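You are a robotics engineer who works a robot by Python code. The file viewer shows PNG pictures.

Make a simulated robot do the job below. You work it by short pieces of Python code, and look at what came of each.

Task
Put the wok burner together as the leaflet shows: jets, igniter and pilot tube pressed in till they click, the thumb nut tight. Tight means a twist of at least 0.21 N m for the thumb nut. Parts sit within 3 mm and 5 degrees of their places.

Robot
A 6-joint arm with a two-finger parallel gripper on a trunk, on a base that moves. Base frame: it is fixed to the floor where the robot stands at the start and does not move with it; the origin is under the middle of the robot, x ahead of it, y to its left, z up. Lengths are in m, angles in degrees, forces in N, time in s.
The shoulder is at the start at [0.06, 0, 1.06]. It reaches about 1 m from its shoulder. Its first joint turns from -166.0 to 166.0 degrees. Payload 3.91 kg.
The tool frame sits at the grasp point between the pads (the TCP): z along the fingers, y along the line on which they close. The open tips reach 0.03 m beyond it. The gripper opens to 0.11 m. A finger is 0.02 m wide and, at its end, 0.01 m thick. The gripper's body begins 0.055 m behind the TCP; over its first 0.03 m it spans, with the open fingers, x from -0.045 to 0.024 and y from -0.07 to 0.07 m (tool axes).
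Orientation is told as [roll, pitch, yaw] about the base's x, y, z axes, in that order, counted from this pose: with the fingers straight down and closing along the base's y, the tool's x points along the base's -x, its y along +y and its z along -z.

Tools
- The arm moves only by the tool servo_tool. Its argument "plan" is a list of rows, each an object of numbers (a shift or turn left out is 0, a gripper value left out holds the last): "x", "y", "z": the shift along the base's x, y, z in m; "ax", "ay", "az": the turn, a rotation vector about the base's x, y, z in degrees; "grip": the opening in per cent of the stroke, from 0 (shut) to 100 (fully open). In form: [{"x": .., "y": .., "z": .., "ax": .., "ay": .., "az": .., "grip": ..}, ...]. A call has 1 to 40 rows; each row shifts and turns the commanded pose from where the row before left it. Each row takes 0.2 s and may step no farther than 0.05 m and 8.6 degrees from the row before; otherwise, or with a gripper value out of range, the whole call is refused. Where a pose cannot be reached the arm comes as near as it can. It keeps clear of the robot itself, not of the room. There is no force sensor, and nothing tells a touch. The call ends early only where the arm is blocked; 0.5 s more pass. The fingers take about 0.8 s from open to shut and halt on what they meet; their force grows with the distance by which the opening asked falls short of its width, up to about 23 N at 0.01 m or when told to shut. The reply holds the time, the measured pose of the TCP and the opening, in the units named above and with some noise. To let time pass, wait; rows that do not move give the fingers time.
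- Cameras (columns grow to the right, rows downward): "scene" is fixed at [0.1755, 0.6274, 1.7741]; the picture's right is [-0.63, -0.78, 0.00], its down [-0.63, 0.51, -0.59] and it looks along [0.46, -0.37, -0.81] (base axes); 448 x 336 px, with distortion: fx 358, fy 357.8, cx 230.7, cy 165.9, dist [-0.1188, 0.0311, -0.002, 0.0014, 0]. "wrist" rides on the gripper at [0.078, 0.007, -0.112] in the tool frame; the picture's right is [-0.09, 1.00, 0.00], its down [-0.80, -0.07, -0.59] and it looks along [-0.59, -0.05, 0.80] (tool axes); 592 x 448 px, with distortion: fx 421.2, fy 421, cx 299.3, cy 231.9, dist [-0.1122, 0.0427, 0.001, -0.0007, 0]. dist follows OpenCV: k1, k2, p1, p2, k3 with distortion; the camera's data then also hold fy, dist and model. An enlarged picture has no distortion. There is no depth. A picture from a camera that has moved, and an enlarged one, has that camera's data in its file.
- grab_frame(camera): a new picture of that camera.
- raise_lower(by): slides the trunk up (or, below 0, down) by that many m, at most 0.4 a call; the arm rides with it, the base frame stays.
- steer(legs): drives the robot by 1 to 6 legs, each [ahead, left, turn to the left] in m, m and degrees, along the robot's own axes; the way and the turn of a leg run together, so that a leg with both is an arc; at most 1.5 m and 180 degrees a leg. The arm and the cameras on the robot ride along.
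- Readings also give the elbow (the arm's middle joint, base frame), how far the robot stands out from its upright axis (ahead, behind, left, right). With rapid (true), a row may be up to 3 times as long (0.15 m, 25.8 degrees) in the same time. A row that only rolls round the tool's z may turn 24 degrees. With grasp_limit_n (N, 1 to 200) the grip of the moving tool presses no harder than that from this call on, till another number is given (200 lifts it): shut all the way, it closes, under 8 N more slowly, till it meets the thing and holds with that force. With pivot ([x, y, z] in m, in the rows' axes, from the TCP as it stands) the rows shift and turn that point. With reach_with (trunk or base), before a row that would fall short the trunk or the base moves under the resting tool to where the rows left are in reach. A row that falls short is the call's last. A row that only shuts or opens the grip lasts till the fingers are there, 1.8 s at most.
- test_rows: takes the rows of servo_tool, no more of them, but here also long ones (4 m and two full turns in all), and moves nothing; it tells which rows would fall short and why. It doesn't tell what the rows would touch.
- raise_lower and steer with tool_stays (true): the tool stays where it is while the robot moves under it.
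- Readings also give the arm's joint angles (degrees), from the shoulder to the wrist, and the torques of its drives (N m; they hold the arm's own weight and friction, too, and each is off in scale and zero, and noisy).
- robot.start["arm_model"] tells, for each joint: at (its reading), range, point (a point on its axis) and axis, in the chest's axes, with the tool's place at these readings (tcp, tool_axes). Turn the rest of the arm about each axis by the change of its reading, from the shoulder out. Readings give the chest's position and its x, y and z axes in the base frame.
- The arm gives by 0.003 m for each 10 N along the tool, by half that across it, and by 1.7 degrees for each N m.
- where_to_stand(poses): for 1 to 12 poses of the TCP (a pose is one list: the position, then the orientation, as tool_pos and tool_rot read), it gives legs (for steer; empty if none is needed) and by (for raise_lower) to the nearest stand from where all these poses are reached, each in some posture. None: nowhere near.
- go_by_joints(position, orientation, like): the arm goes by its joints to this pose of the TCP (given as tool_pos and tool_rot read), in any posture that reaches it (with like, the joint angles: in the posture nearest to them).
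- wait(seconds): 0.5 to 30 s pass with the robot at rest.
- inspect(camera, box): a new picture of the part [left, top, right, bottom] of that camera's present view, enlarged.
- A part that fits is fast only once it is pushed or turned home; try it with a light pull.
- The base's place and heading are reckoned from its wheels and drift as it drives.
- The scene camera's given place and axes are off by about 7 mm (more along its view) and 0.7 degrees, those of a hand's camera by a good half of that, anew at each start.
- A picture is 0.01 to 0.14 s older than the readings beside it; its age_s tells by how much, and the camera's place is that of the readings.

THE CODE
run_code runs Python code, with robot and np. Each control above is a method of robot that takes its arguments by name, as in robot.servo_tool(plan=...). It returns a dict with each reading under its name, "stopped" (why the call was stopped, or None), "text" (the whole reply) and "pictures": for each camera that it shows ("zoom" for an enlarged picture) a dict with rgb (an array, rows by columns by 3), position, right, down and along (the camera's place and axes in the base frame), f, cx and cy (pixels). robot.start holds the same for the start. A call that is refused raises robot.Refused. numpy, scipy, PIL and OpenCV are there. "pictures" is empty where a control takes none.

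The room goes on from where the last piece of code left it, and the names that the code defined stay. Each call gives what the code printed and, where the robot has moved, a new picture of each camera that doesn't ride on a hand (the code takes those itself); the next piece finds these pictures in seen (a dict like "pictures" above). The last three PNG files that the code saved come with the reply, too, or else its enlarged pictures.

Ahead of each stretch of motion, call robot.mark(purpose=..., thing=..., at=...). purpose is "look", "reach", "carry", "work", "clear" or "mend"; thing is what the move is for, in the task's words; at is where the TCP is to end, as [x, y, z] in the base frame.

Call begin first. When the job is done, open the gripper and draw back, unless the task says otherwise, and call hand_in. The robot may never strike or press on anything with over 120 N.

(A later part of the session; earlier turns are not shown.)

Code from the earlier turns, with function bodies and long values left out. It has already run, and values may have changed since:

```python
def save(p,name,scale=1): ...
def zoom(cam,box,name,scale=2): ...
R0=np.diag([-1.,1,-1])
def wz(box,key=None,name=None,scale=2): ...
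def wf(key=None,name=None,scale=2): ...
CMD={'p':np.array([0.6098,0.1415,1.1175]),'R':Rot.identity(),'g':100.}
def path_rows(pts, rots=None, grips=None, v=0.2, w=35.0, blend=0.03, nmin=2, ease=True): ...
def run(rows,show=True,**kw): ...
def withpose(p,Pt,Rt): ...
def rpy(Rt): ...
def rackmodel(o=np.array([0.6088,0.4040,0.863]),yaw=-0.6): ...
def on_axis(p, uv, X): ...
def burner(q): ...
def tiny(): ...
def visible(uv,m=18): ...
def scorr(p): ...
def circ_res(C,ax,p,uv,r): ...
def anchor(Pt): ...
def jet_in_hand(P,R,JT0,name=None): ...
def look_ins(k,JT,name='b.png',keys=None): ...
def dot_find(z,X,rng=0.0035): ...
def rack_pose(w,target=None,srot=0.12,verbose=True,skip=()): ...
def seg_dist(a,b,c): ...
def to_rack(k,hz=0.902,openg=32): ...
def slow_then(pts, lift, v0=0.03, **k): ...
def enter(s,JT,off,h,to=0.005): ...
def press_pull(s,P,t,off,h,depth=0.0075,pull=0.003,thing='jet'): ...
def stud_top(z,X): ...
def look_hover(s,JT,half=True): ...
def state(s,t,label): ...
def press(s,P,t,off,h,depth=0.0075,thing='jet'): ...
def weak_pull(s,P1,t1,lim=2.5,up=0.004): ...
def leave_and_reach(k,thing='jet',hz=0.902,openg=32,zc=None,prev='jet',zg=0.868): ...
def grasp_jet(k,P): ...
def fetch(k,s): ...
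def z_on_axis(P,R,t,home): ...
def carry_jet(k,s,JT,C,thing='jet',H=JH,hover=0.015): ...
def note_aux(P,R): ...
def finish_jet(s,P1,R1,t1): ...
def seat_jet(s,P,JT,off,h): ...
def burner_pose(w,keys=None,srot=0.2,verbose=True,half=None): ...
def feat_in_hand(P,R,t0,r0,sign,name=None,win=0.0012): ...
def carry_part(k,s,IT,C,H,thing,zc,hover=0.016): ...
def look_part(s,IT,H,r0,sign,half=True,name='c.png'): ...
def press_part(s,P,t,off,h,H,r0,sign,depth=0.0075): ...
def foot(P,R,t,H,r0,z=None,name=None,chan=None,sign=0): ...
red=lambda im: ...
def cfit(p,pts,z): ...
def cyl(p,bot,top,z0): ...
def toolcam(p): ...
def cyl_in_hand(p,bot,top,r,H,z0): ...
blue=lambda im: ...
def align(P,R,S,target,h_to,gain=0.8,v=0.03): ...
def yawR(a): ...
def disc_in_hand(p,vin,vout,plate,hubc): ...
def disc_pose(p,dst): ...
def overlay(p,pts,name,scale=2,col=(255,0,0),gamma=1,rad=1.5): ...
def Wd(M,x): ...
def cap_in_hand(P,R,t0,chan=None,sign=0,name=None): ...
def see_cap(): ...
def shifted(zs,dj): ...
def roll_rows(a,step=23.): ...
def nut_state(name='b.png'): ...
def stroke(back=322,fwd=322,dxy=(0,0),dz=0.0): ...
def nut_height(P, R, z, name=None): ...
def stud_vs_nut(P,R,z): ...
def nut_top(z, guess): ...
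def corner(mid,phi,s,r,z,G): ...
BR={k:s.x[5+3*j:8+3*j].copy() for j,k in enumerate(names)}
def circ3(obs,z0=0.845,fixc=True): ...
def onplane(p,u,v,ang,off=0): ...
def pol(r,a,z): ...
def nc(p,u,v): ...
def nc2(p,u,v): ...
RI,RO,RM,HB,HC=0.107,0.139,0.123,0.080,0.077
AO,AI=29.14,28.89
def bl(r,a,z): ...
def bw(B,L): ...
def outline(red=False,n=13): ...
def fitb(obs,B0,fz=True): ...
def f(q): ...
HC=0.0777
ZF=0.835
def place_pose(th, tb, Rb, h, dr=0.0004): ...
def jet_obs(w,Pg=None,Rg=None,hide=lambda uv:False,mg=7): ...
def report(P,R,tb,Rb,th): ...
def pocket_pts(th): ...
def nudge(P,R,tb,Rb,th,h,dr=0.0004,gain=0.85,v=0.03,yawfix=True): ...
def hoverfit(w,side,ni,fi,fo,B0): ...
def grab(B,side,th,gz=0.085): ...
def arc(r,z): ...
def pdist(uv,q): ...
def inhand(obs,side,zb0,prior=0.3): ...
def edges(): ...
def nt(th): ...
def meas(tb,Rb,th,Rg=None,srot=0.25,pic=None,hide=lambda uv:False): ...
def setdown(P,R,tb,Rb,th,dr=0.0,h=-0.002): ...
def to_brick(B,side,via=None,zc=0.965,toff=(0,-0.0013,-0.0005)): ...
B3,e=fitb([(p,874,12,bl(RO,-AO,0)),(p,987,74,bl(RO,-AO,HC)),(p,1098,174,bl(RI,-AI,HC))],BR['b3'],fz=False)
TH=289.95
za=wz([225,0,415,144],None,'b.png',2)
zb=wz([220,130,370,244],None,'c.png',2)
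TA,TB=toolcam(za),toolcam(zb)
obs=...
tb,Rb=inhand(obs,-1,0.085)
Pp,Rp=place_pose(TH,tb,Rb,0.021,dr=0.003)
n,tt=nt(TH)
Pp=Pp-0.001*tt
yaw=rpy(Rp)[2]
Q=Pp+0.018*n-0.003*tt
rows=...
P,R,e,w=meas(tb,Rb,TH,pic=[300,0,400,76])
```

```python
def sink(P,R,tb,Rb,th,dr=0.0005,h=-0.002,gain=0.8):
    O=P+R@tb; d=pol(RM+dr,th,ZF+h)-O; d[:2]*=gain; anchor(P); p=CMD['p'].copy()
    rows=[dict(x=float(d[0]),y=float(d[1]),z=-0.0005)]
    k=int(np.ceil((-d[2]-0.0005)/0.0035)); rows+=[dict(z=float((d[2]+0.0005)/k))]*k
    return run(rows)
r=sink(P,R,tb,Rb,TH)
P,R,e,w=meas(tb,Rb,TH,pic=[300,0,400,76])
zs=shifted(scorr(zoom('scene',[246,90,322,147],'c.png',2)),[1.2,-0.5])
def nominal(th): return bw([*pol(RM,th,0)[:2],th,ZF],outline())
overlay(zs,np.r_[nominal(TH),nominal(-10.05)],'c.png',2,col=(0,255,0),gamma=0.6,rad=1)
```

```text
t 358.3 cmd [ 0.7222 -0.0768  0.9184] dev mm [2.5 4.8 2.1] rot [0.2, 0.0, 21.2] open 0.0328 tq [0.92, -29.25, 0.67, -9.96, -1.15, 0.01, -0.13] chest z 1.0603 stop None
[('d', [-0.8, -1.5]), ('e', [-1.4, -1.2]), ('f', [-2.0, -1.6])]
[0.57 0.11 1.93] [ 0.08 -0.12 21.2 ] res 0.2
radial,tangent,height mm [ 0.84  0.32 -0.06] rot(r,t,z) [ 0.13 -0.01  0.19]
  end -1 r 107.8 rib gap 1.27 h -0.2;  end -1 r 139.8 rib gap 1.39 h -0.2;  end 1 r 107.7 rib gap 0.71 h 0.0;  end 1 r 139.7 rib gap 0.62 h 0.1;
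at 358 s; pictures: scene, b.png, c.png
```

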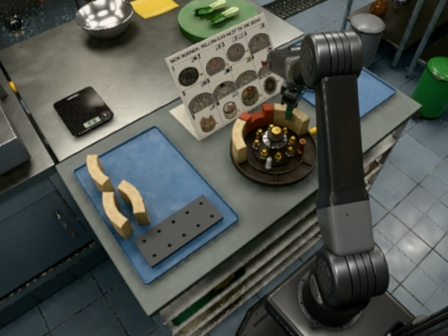

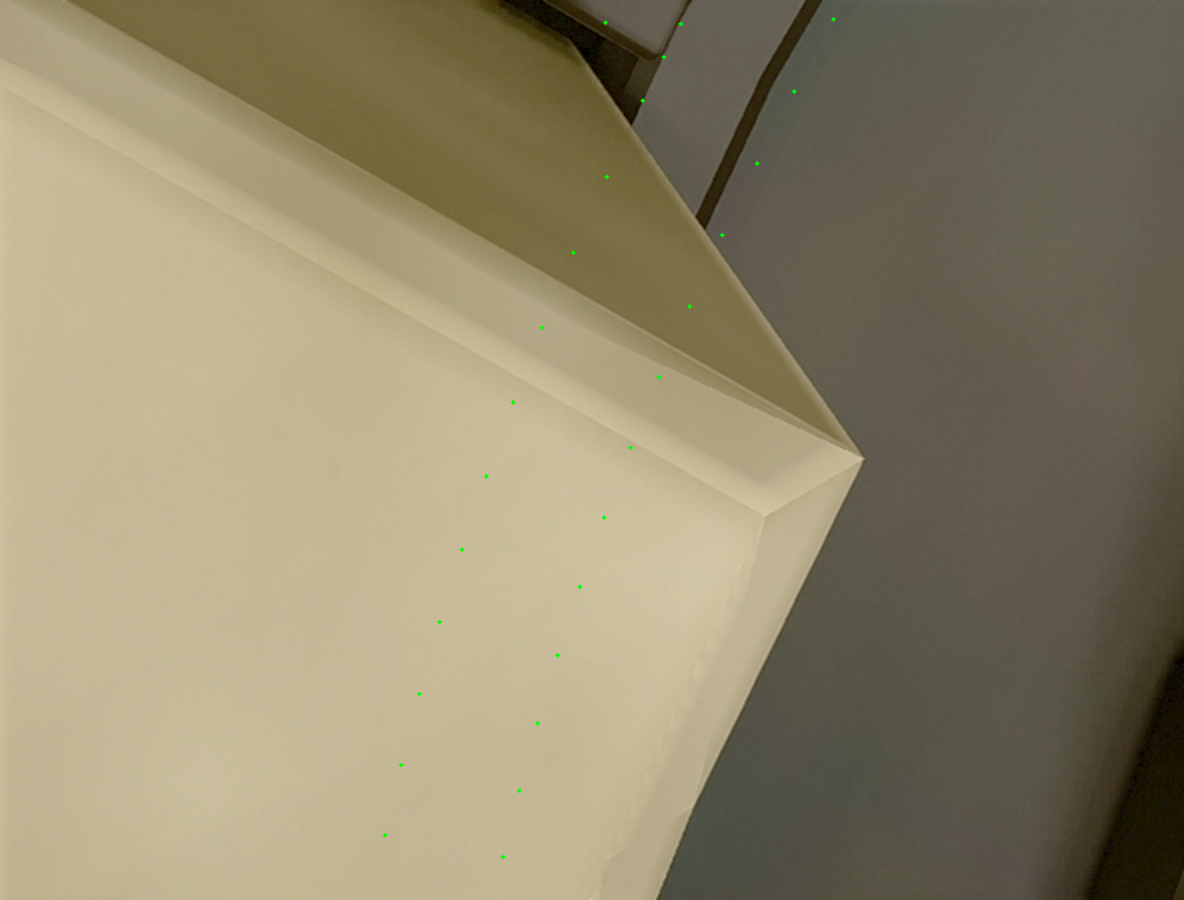

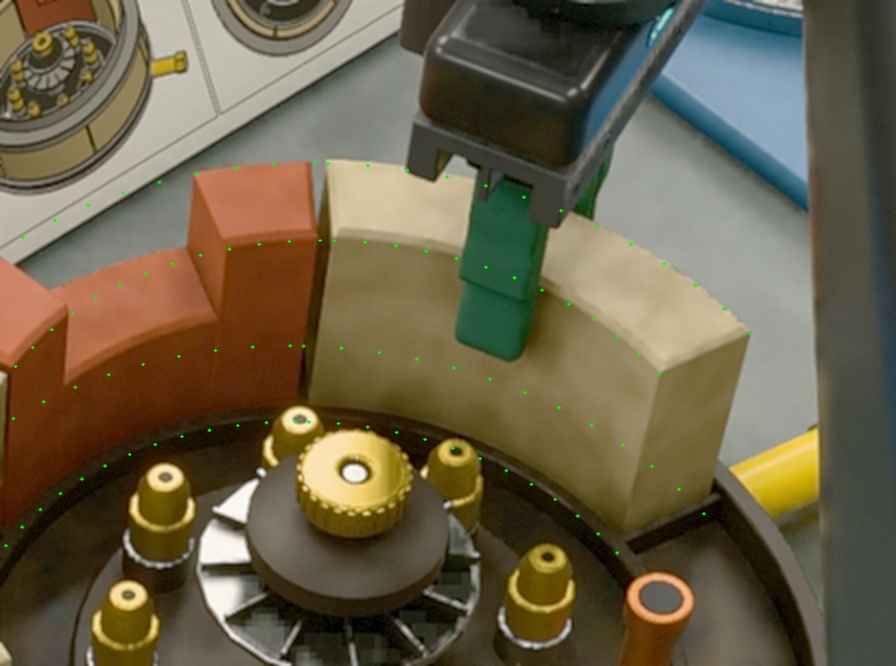

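```python
anchor(P)
robot.mark(purpose='clear',thing='beige brick',at=[*CMD['p'][:2],0.97])
r=run([{'grip':44}])
r=to_brick(B3,-1,zc=0.975,toff=(-0.0005,-0.0015,-0.0005))
w=wf('h_b3','a.png',2)
```

```text
t 359.1 cmd [ 0.7227 -0.0767  0.9203] dev mm [ 1.5  3.8 -0.7] rot [0.0, 0.1, 21.1] open 0.0482 tq [0.79, -27.52, 0.75, -8.05, -0.8, -0.1, -0.16] chest z 1.0603 stop None
18
t 363.9 cmd [0.7739 0.5056 0.9445] dev mm [ 1.4  5.1 -0.7] rot [-0.3, 0.0, -2.7] open 0.0482 tq [0.7, -26.51, 0.71, -8.29, -0.83, -0.03, -0.12] chest z 1.0599 stop None
at 364 s; pictures: scene, a.png
```

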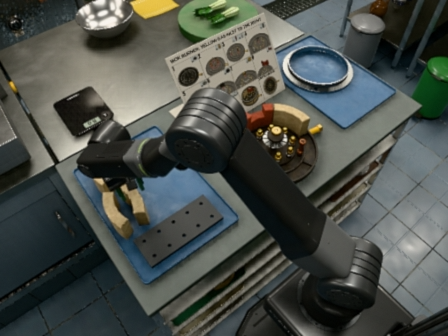

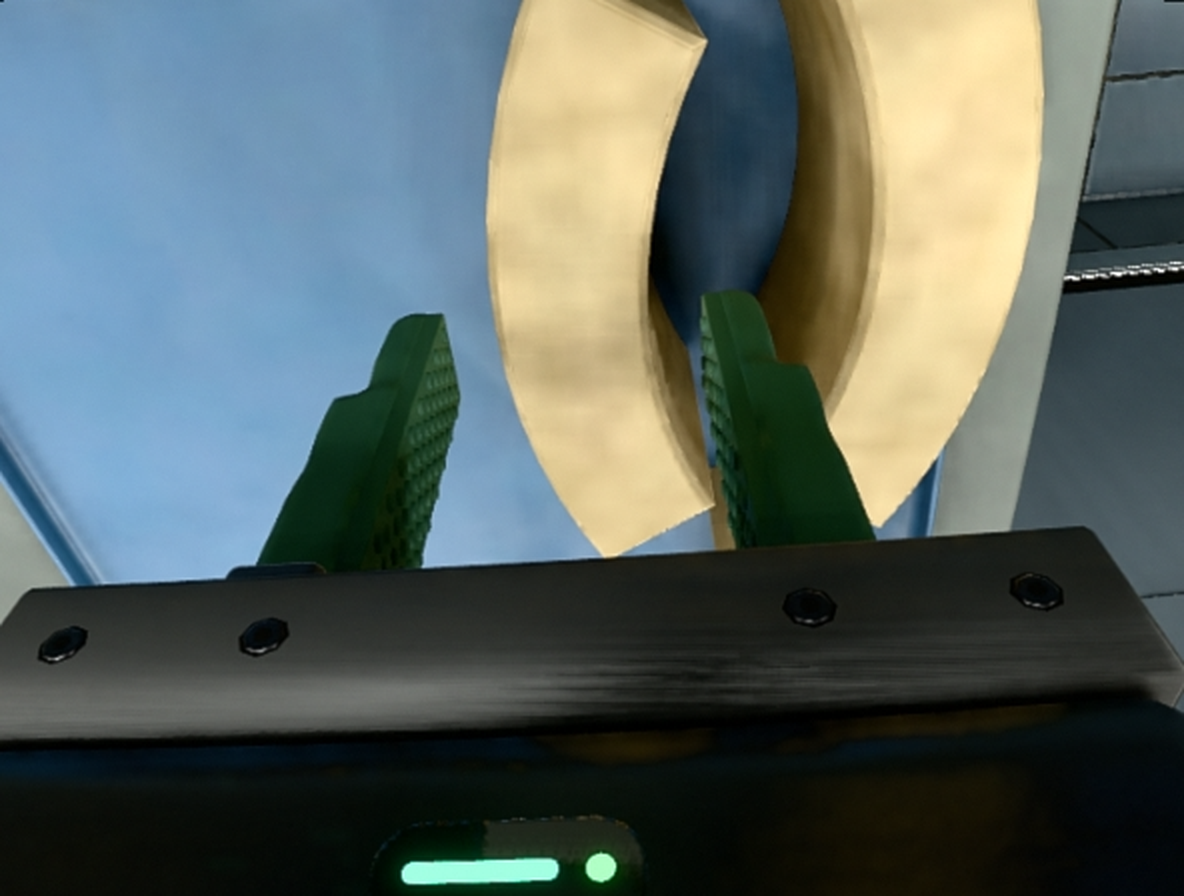

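```python
B=hoverfit(w,-1,(708,41),(715,505),(607,560),B3)
assert np.linalg.norm(B[:2]-CMD['p'][:2])<0.004
TH=229.95
r=grab(B,-1,TH)
w=wf('g_b3','a.png',2)
za=wz([225,0,415,144],None,'b.png',2); zb=wz([220,130,370,244],None,'c.png',2)
```

```text
brick [  0.7738   0.5042 -92.373    0.8249] [ 0.   0.2  0.6 -0.8 -0.7  0.6  0. ] vs hand mm [-0.1 -1.4]
t 365.1 cmd [0.7738 0.5042 0.9095] dev mm [ 2.9  3.5 -2.6] rot [-0.3, 0.0, -2.3] open 0.0482 tq [0.61, -27.15, 0.71, -7.65, -0.85, -0.08, -0.12] chest z 1.0599 stop None
t 366.3 cmd [0.7738 0.5042 0.9095] dev mm [ 2.6  3.1 -2.1] rot [-0.2, 0.1, -2.3] open 0.033 tq [0.9, -26.57, 0.71, -8.97, -0.95, -0.2, -0.11] chest z 1.0599 stop None
t 367.7 cmd [0.7738 0.5042 0.9275] dev mm [ 0.6  3.6 -1.3] rot [-0.3, 0.1, -2.3] open 0.033 tq [1.16, -30.26, 0.62, -10.04, -1.04, -0.01, -0.18] chest z 1.0599 stop None
at 368 s; pictures: scene, a.png, b.png, c.png
```

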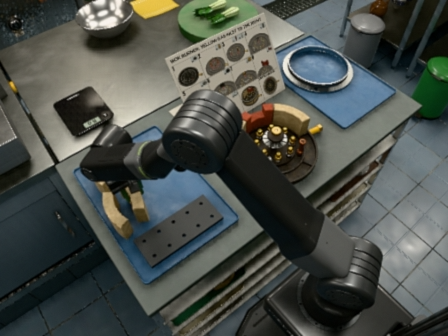

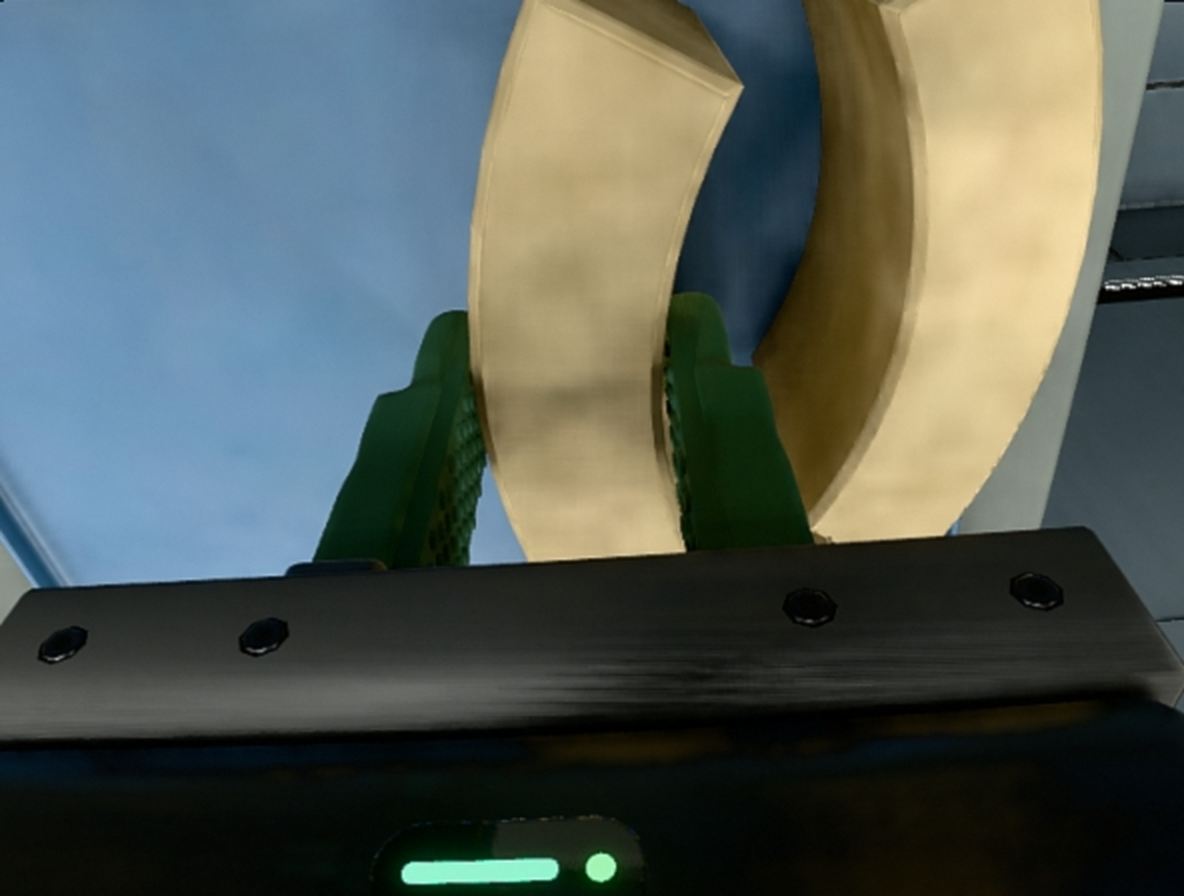

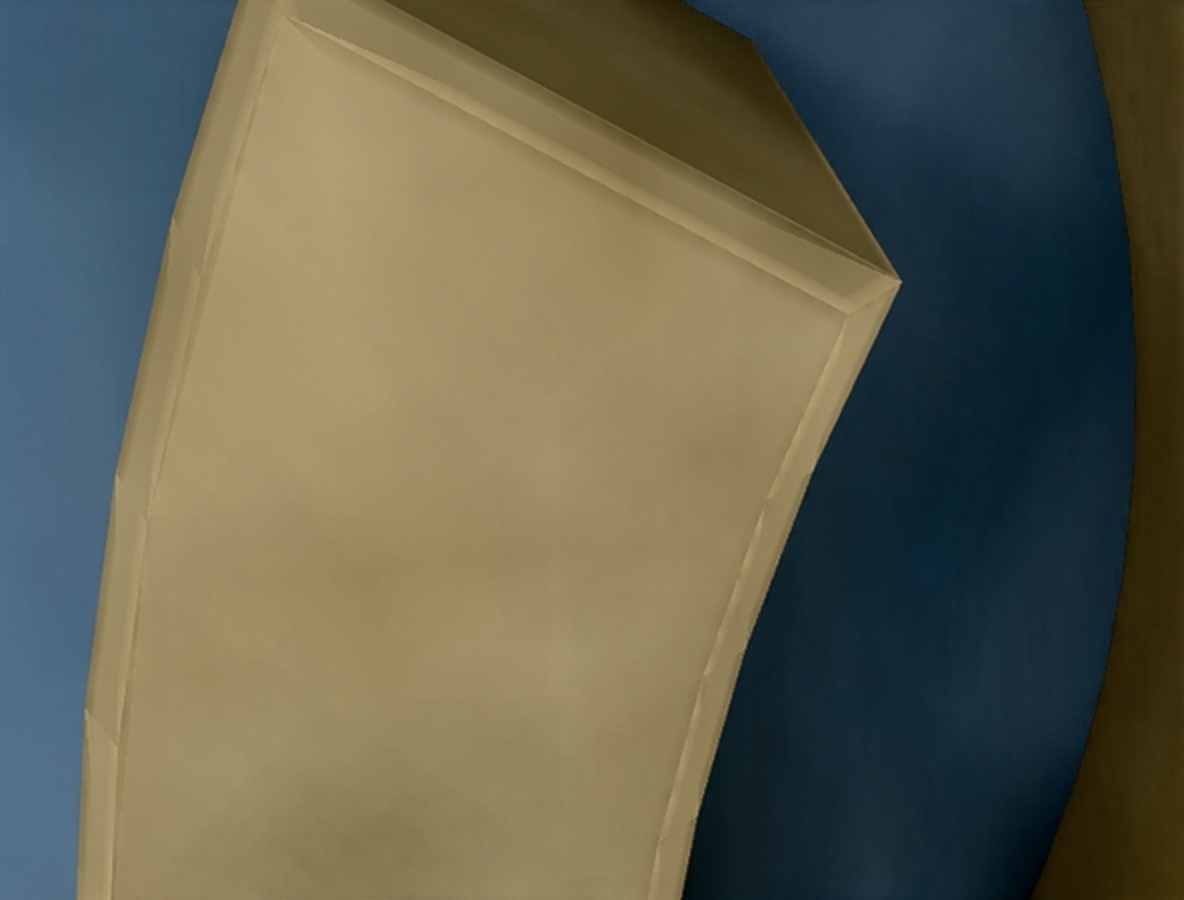

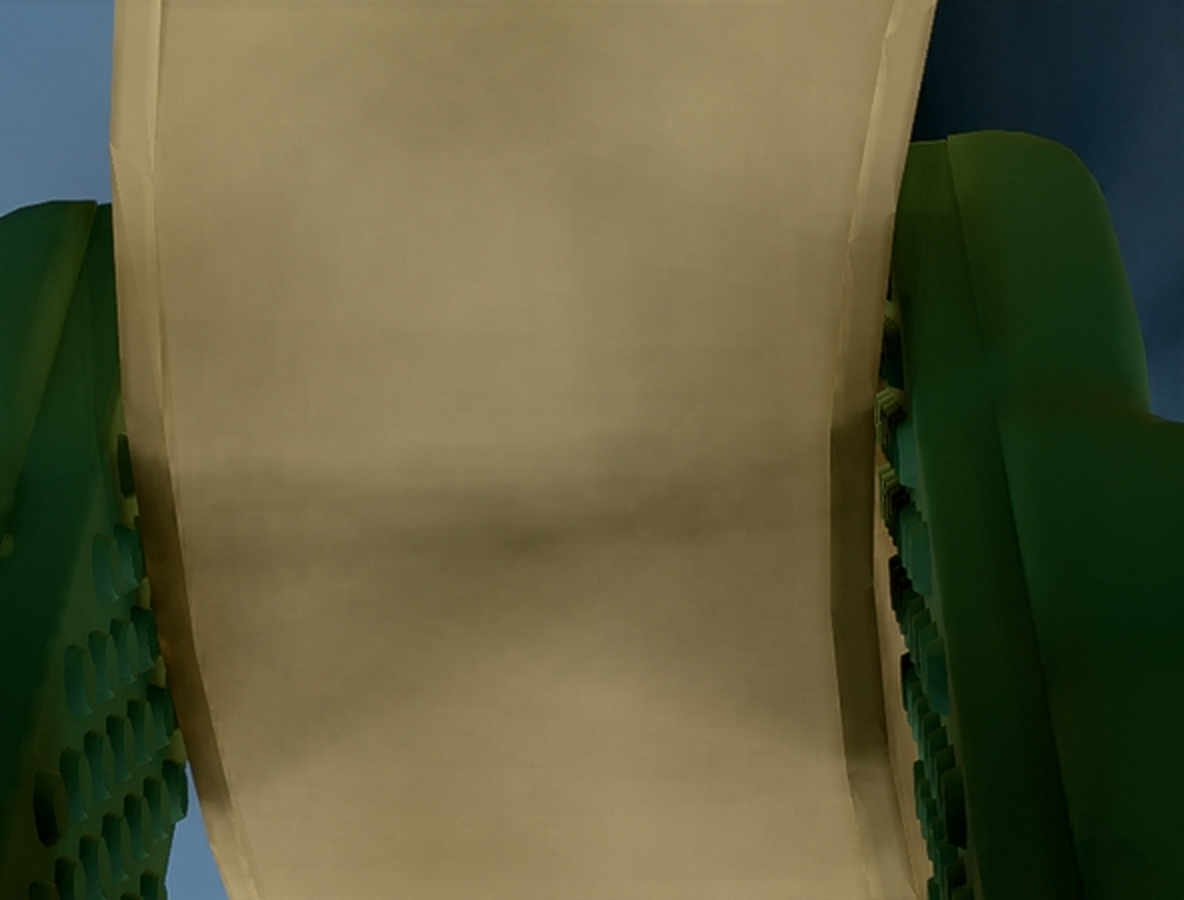

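```python
p=withpose(w,CMD['p'].copy(),CMD['R'].as_matrix()@R0)
B2,e=fitb([(p,882,8,bl(RI,AI,HC)),(p,752,357,bl(RI,-AI,0)),(p,812,527,bl(RI,-AI,HC))],BR['b2'],fz=False); print(B2,e,BR['b2'])
B2[:2]+=B3[:2]-B[:2]
TA,TB=toolcam(za),toolcam(zb)
obs=[(TA,902,282,bl(RI,-AI,HC)),(TA,752,39,bl(RI,-AI,0)),(TA,173,217,bl(RO,-AO*5/6,HC)),(TA,117,474,bl(RO,-AO*4/6,HC)),(TA,85,709,bl(RO,-AO*3/6,HC)),(TB,110,145,bl(RO,-AO*2/6,HC)),
 (TA,812,473,bl(RI,-AI*5/6,HC)),(TA,745,651,bl(RI,-AI*4/6,HC)),(TB,226,899,arc(RO,HC))]
tb,Rb=inhand(obs,-1,0.085)
assert np.abs(tb[:2]).max()<0.003
Pp,Rp=place_pose(TH,tb,Rb,0.020,dr=0.002); n,tt=nt(TH); Pp=Pp-0.001*tt; yaw=rpy(Rp)[2]; print(Pp,rpy(Rp))
Q=Pp+0.014*n-0.003*tt
rows=path_rows([[0.76,0.455,1.02],[0.68,0.22,1.038],[Q[0],Q[1],1.038],Pp+0.003*n+[0,0,0.02],Pp],rots=[None,yawR(-20),yawR(yaw),None,None],v=0.21,w=35,blend=[0.04,0.05,0.022,0.01])
print(len(rows),robot.test_rows(plan=rows)['text']); r=run(rows)
P,R,e,w=meas(tb,Rb,TH,pic=[300,0,400,76]); save(w,'a.png',2)
```

```text
[ 0.7722  0.5831 84.6243  0.8258] [-0.   0.   5.2 -1.8 -3.9  1.3  0. ] [ 0.7736  0.5841 83.7237]
in hand mm [-0.16 -0.45 84.47] rot [-0.11  0.12  0.09] res [ 0.2  1.2 -0.2  0.3 -0.7  0.3 -0.8  0.1 -0.3 -0.3 -0.4 -1.1  0.9 -0.1  0.8 -0.3 -0.9]
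[ 0.5982 -0.0557  0.9395] [ -0.1086  -0.1229 -39.9626]
20 every row is in reach
t 372.8 cmd [ 0.5982 -0.0557  0.9395] dev mm [ 1.6  5.1 -2.1] rot [0.0, 0.2, -40.0] open 0.033 tq [1.05, -25.08, 0.69, -8.88, -0.98, 0.01, -0.16] chest z 1.0598 stop None
[('c', [0.5, -2.5]), ('d', [1.0, -3.0]), ('e', [1.6, -3.1]), ('f', [2.0, -2.6])]
[ 0.39  2.74 -2.52] [  0.09  -0.01 -40.03] res 0.08
radial,tangent,height mm [-0.64 -2.64 17.48] rot(r,t,z) [-0.12  0.2  -0.07]
  end -1 r 107.7 rib gap -2.03 h 17.7;  end -1 r 139.7 rib gap -2.06 h 17.6;  end 1 r 105.3 rib gap 2.54 h 17.5;  end 1 r 137.2 rib gap 2.59 h 17.3;
at 373 s; pictures: scene, b.png, a.png
```

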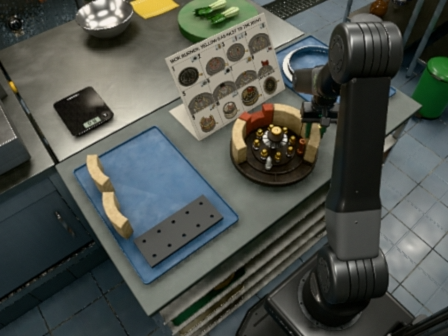

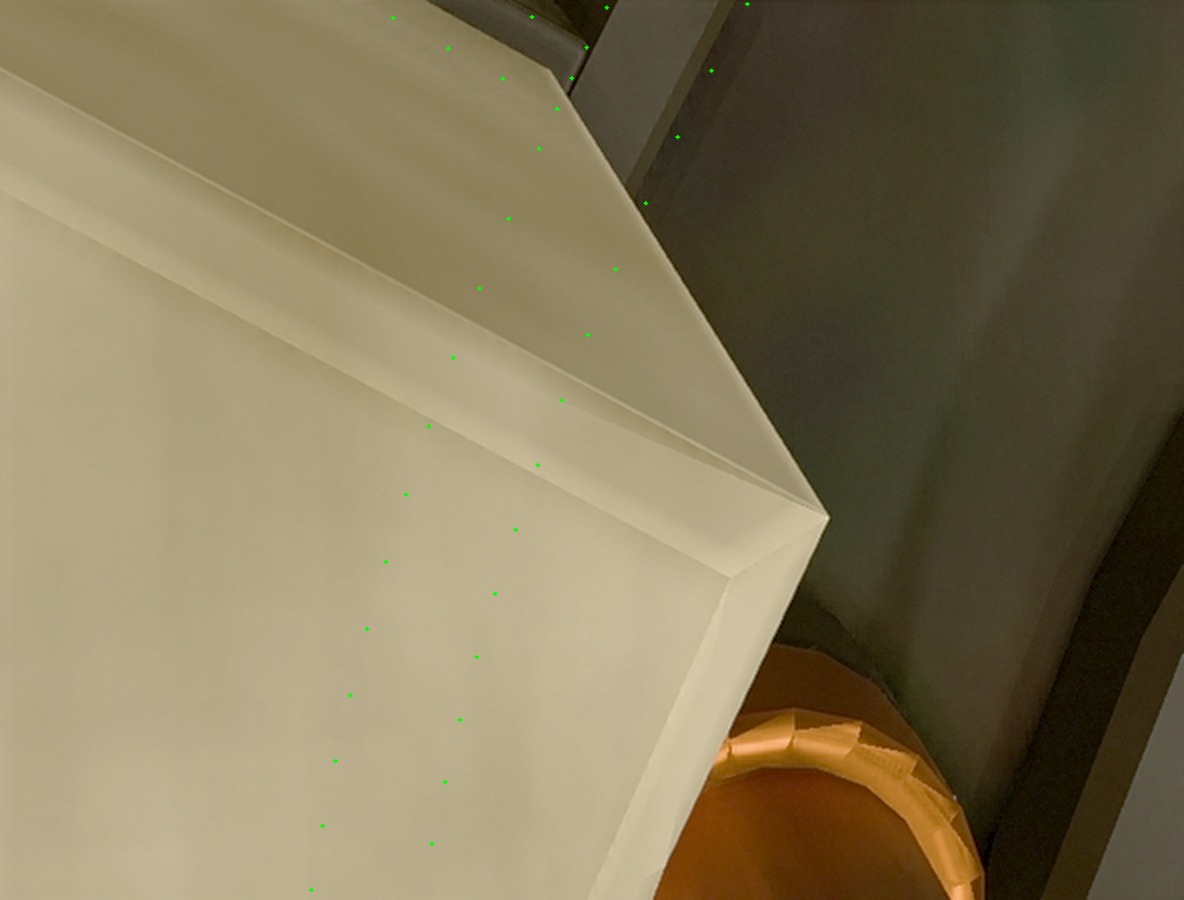

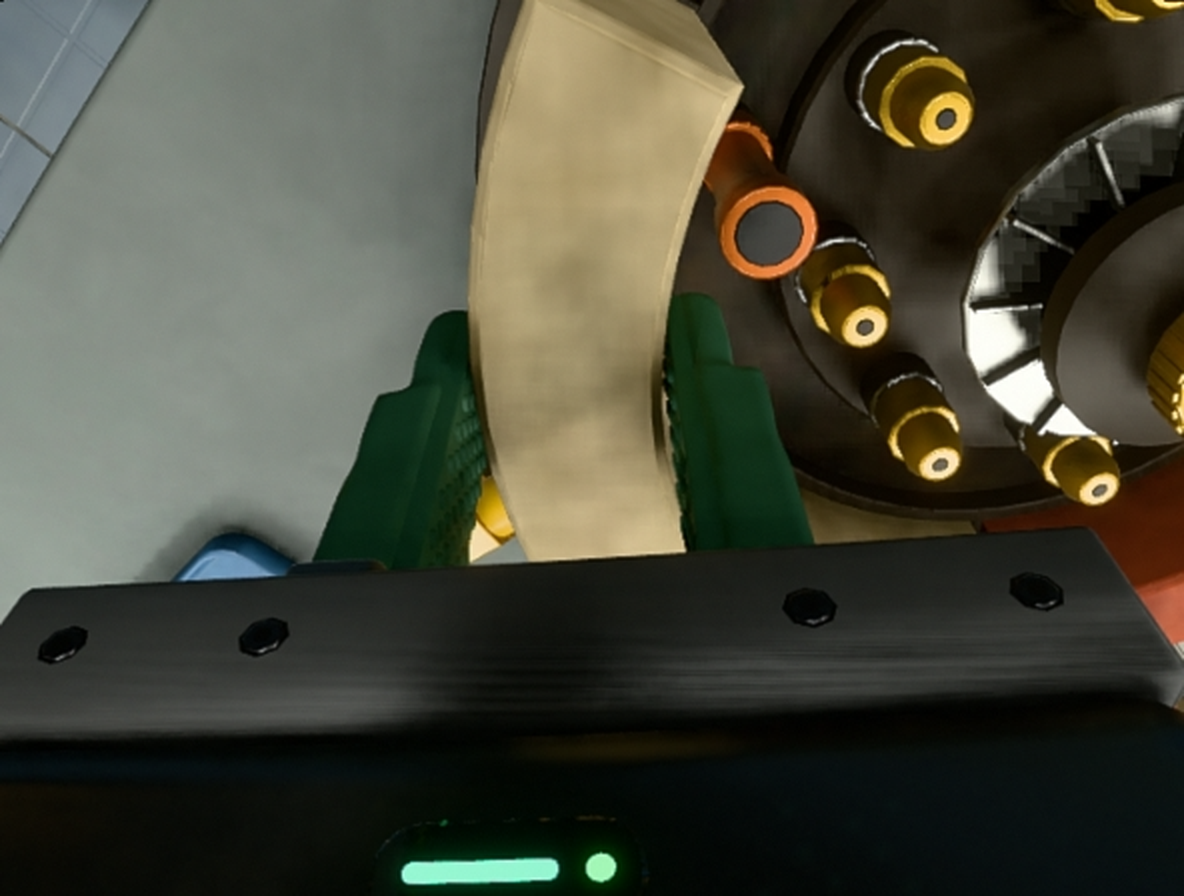

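```python
r=nudge(P,R,tb,Rb,TH,0.015,dr=0.0006,gain=0.78)
P,R,e,w=meas(tb,Rb,TH,pic=[300,0,400,76])
```

```text
t 373.6 cmd [ 0.5996 -0.055   0.9345] dev mm [ 1.7  1.7 -0.4] rot [0.1, 0.3, -40.0] open 0.033 tq [0.22, -25.37, 0.66, -8.53, -1.05, -0.07, -0.07] chest z 1.0597 stop None
[('c', [0.4, 0.9]), ('d', [0.6, 0.8]), ('e', [0.7, 0.9]), ('f', [0.6, 1.0])]
[-0.43 -0.87 -0.62] [  0.11   0.   -40.07] res 0.1
radial,tangent,height mm [ 1.23 -0.36 14.38] rot(r,t,z) [-0.12  0.22 -0.1 ]
  end -1 r 108.1 rib gap 0.87 h 14.6;  end -1 r 140.1 rib gap 0.83 h 14.5;  end 1 r 108.0 rib gap 1.50 h 14.4;  end 1 r 140.0 rib gap 1.58 h 14.2;
at 374 s; pictures: scene, b.png
```

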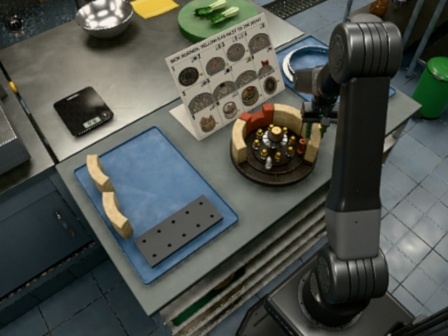

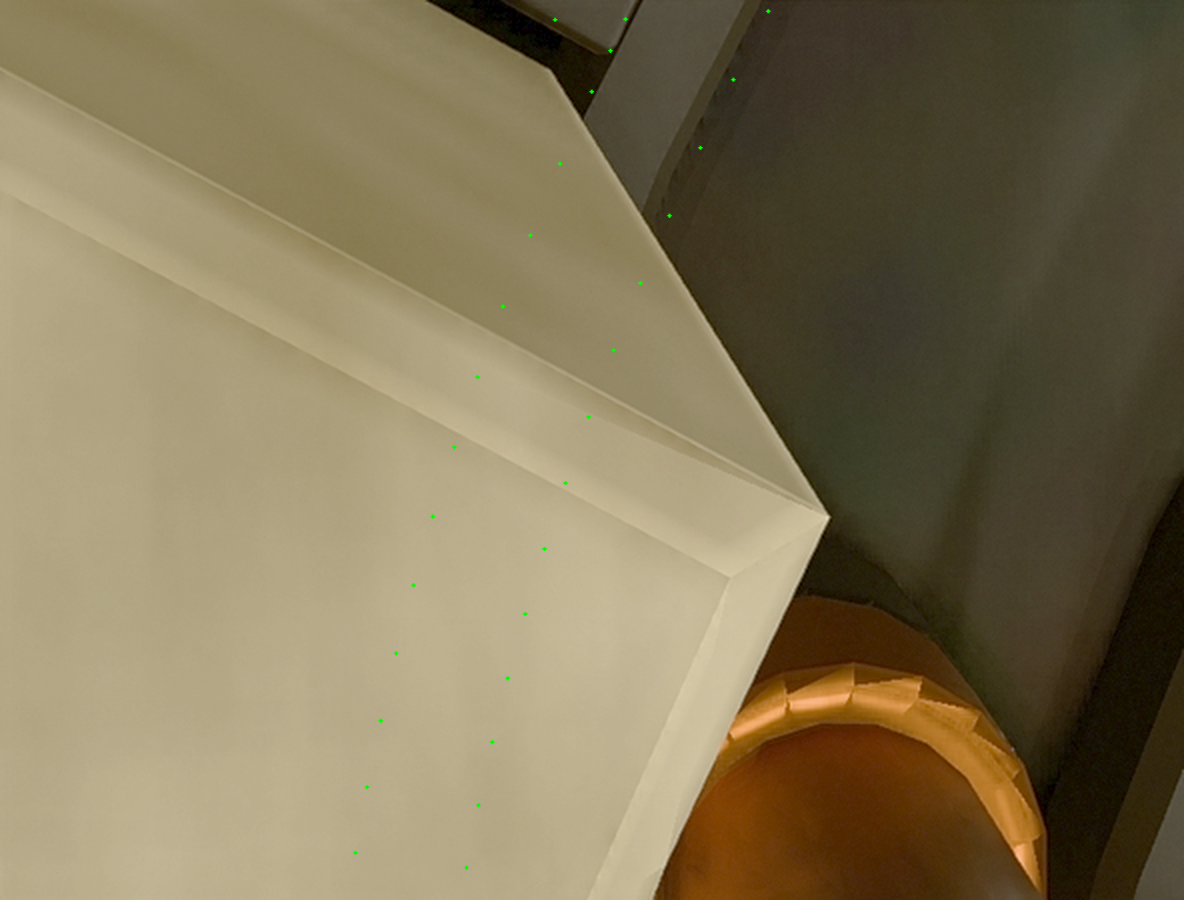

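```python
r=sink(P,R,tb,Rb,TH,dr=0.0004,gain=0.6)
P,R,e,w=meas(tb,Rb,TH,pic=[300,0,400,76])
zs=shifted(scorr(zoom('scene',[254,112,330,169],'c.png',2)),[1.2,-0.5])
overlay(zs,np.r_[nominal(TH),nominal(289.95)],'c.png',2,col=(0,255,0),gamma=0.6,rad=1)
```

```text
t 375.1 cmd [ 0.5996 -0.0556  0.9175] dev mm [1.6 2.5 2.9] rot [0.1, 0.1, -40.0] open 0.033 tq [0.86, -24.07, 0.66, -6.98, -0.95, 0.13, -0.06] chest z 1.0598 stop None
[('c', [-0.9, -0.2]), ('d', [-1.2, 0.3]), ('e', [-1.9, 0.5])]
[-0.07 -0.09  1.58] [  0.11  -0.1  -40.02] res 0.15
radial,tangent,height mm [ 0.85  0.01 -0.42] rot(r,t,z) [-0.03  0.22 -0.06]
  end -1 r 107.7 rib gap 1.00 h -0.3;  end -1 r 139.7 rib gap 0.98 h -0.4;  end 1 r 107.8 rib gap 0.99 h -0.3;  end 1 r 139.8 rib gap 1.04 h -0.4;
at 375 s; pictures: scene, b.png, c.png
```

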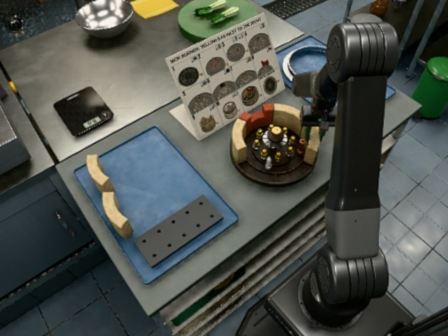

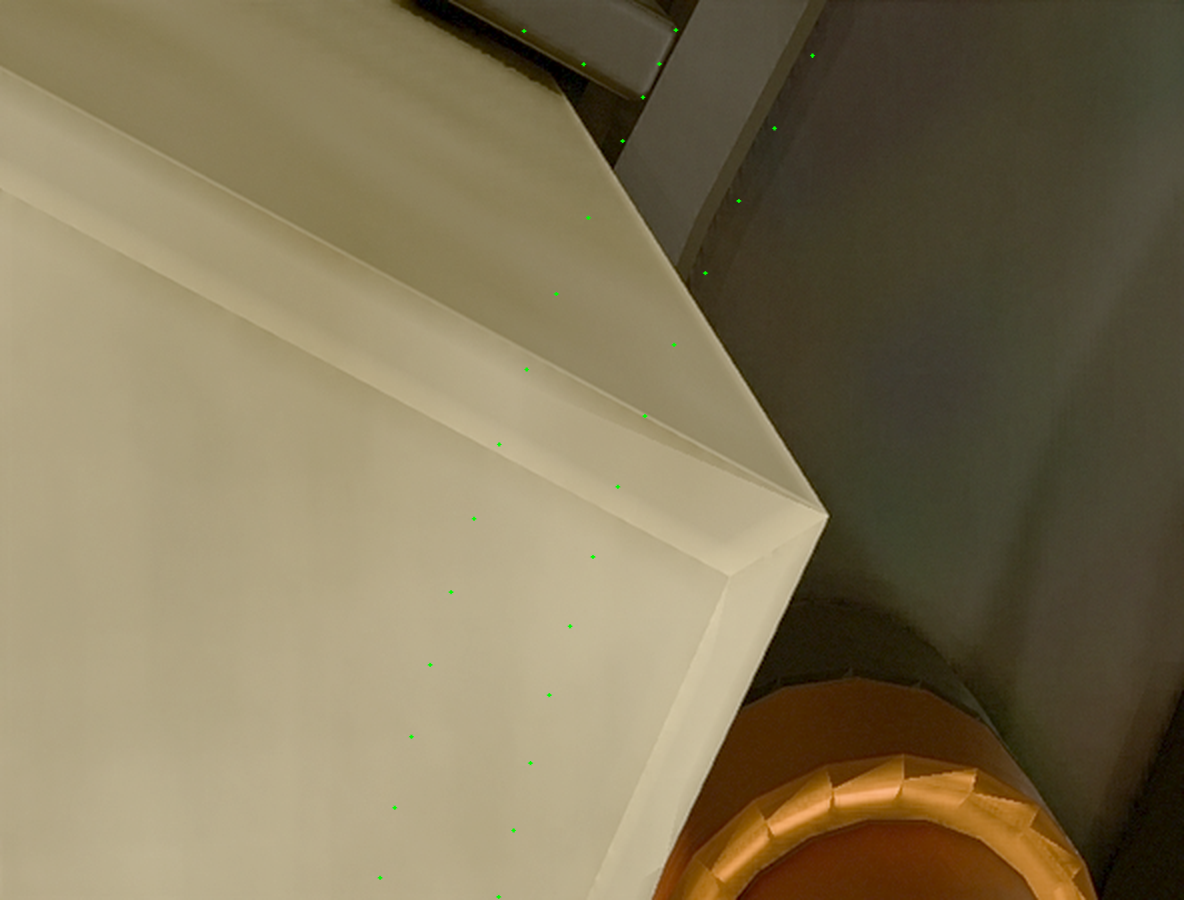

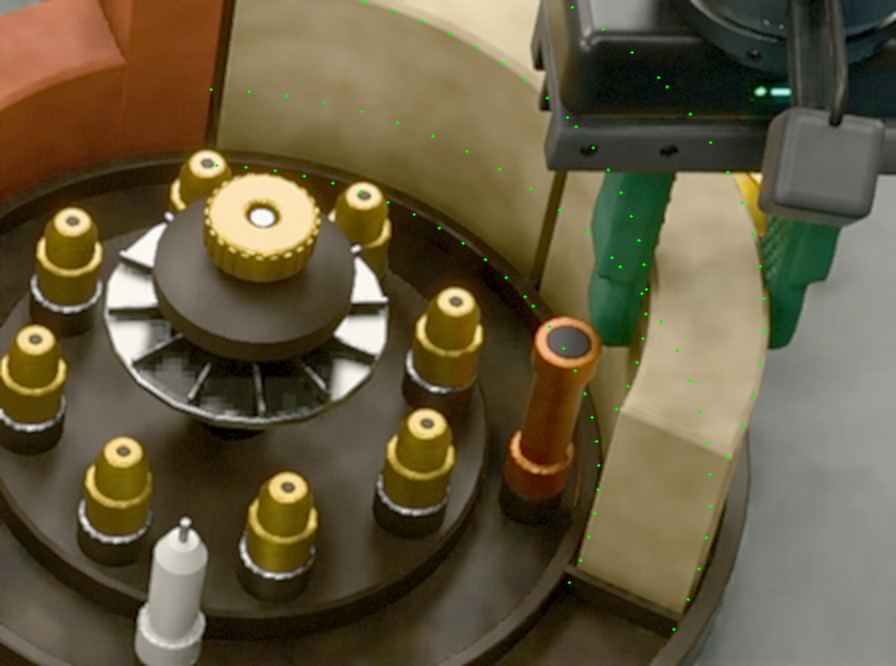

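```python
anchor(P)
robot.mark(purpose='clear',thing='beige brick',at=[*CMD['p'][:2],0.97])
r=run([{'grip':44}])
B2=np.array([0.7728,0.5850,83.7,0.823])
r=to_brick(B2,1,zc=0.975,toff=(-0.0003,0.0,0.0))
w=wf('h_b2','a.png',2)
```

```text
t 375.9 cmd [ 0.5996 -0.0557  0.919 ] dev mm [ 2.2  1.6 -0.3] rot [0.0, 0.2, -40.0] open 0.0481 tq [1.04, -22.11, 0.73, -6.95, -0.68, 0.06, -0.19] chest z 1.0598 stop None
19
t 380.8 cmd [0.7725 0.585  0.945 ] dev mm [1.7 3.  0.9] rot [-0.1, -0.1, -6.5] open 0.0481 tq [0.77, -27.89, 0.67, -8.86, -0.85, -0.07, -0.13] chest z 1.0603 stop None
at 381 s; pictures: scene, a.png
```

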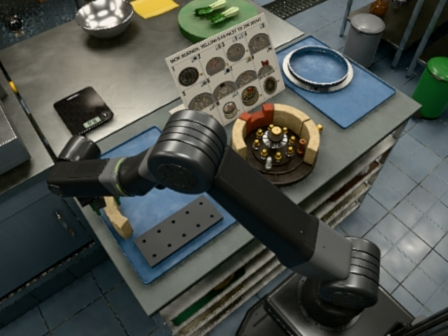

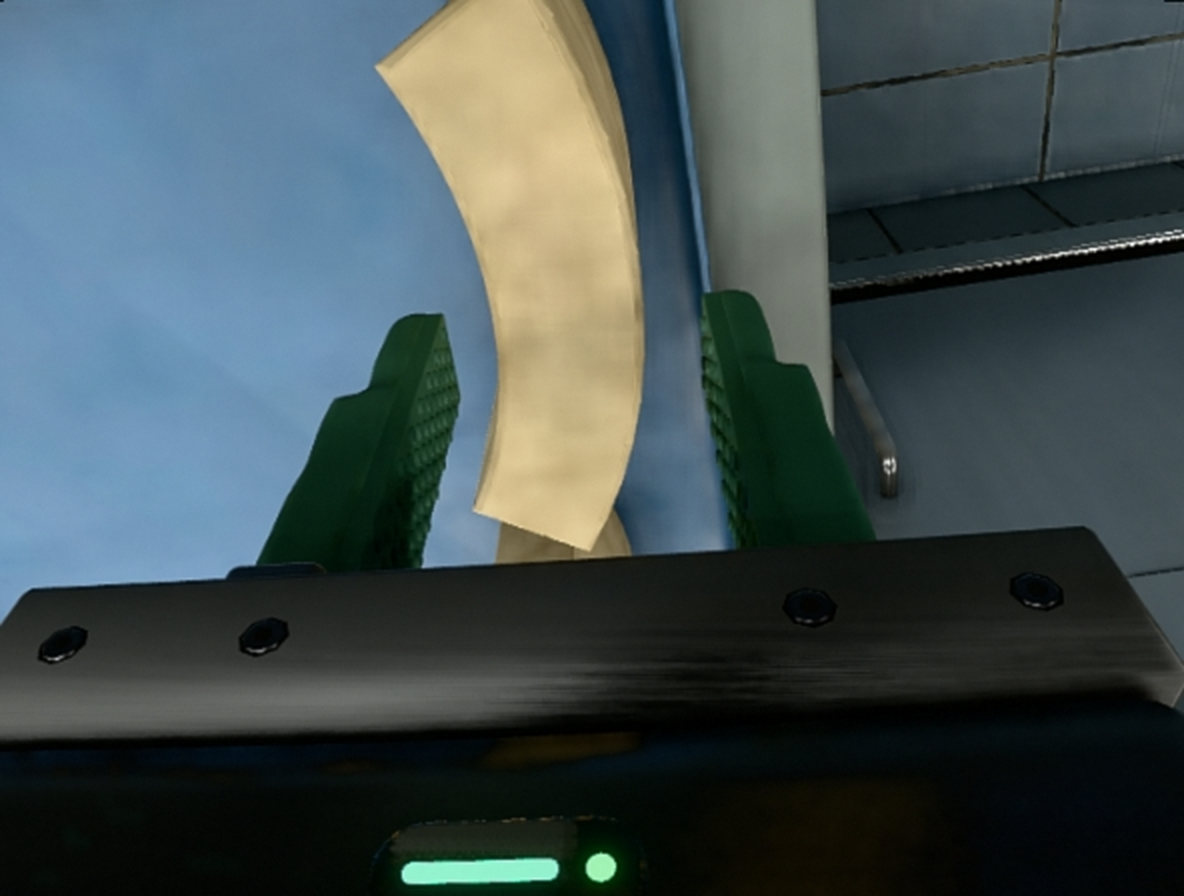

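```python
B=hoverfit(w,1,(374,67),(473,510),(589,552),B2)
assert np.linalg.norm(B[:2]-CMD['p'][:2])<0.004
TH=169.95
r=grab(B,1,TH)
w=wf('g_b2','a.png',2)
za=wz([165,0,335,128],None,'b.png',2); zb=wz([220,110,370,224],None,'c.png',2)
```

```text
brick [ 0.7716  0.5827 84.0125  0.8223] [ 0.2  0.1 -1.1  0.6  0.9 -0.7 -0. ] vs hand mm [-0.9 -2.3]
t 382.1 cmd [0.7716 0.5827 0.9073] dev mm [ 2.3  1.7 -0.4] rot [-0.2, 0.1, -6.0] open 0.0481 tq [0.6, -28.33, 0.72, -8.37, -0.85, -0.07, -0.08] chest z 1.0603 stop None
t 383.1 cmd [0.7716 0.5827 0.9073] dev mm [ 4.3  2.4 -0.9] rot [-0.2, 0.2, -6.1] open 0.0331 tq [1.28, -27.99, 0.65, -9.1, -0.91, -0.16, -0.21] chest z 1.0603 stop None
t 384.6 cmd [0.7716 0.5827 0.9253] dev mm [3.2 4.5 0.2] rot [-0.4, 0.1, -5.9] open 0.0331 tq [1.08, -31.68, 0.74, -11.05, -1.12, 0.08, -0.18] chest z 1.0603 stop None
at 385 s; pictures: scene, a.png, b.png, c.png
```

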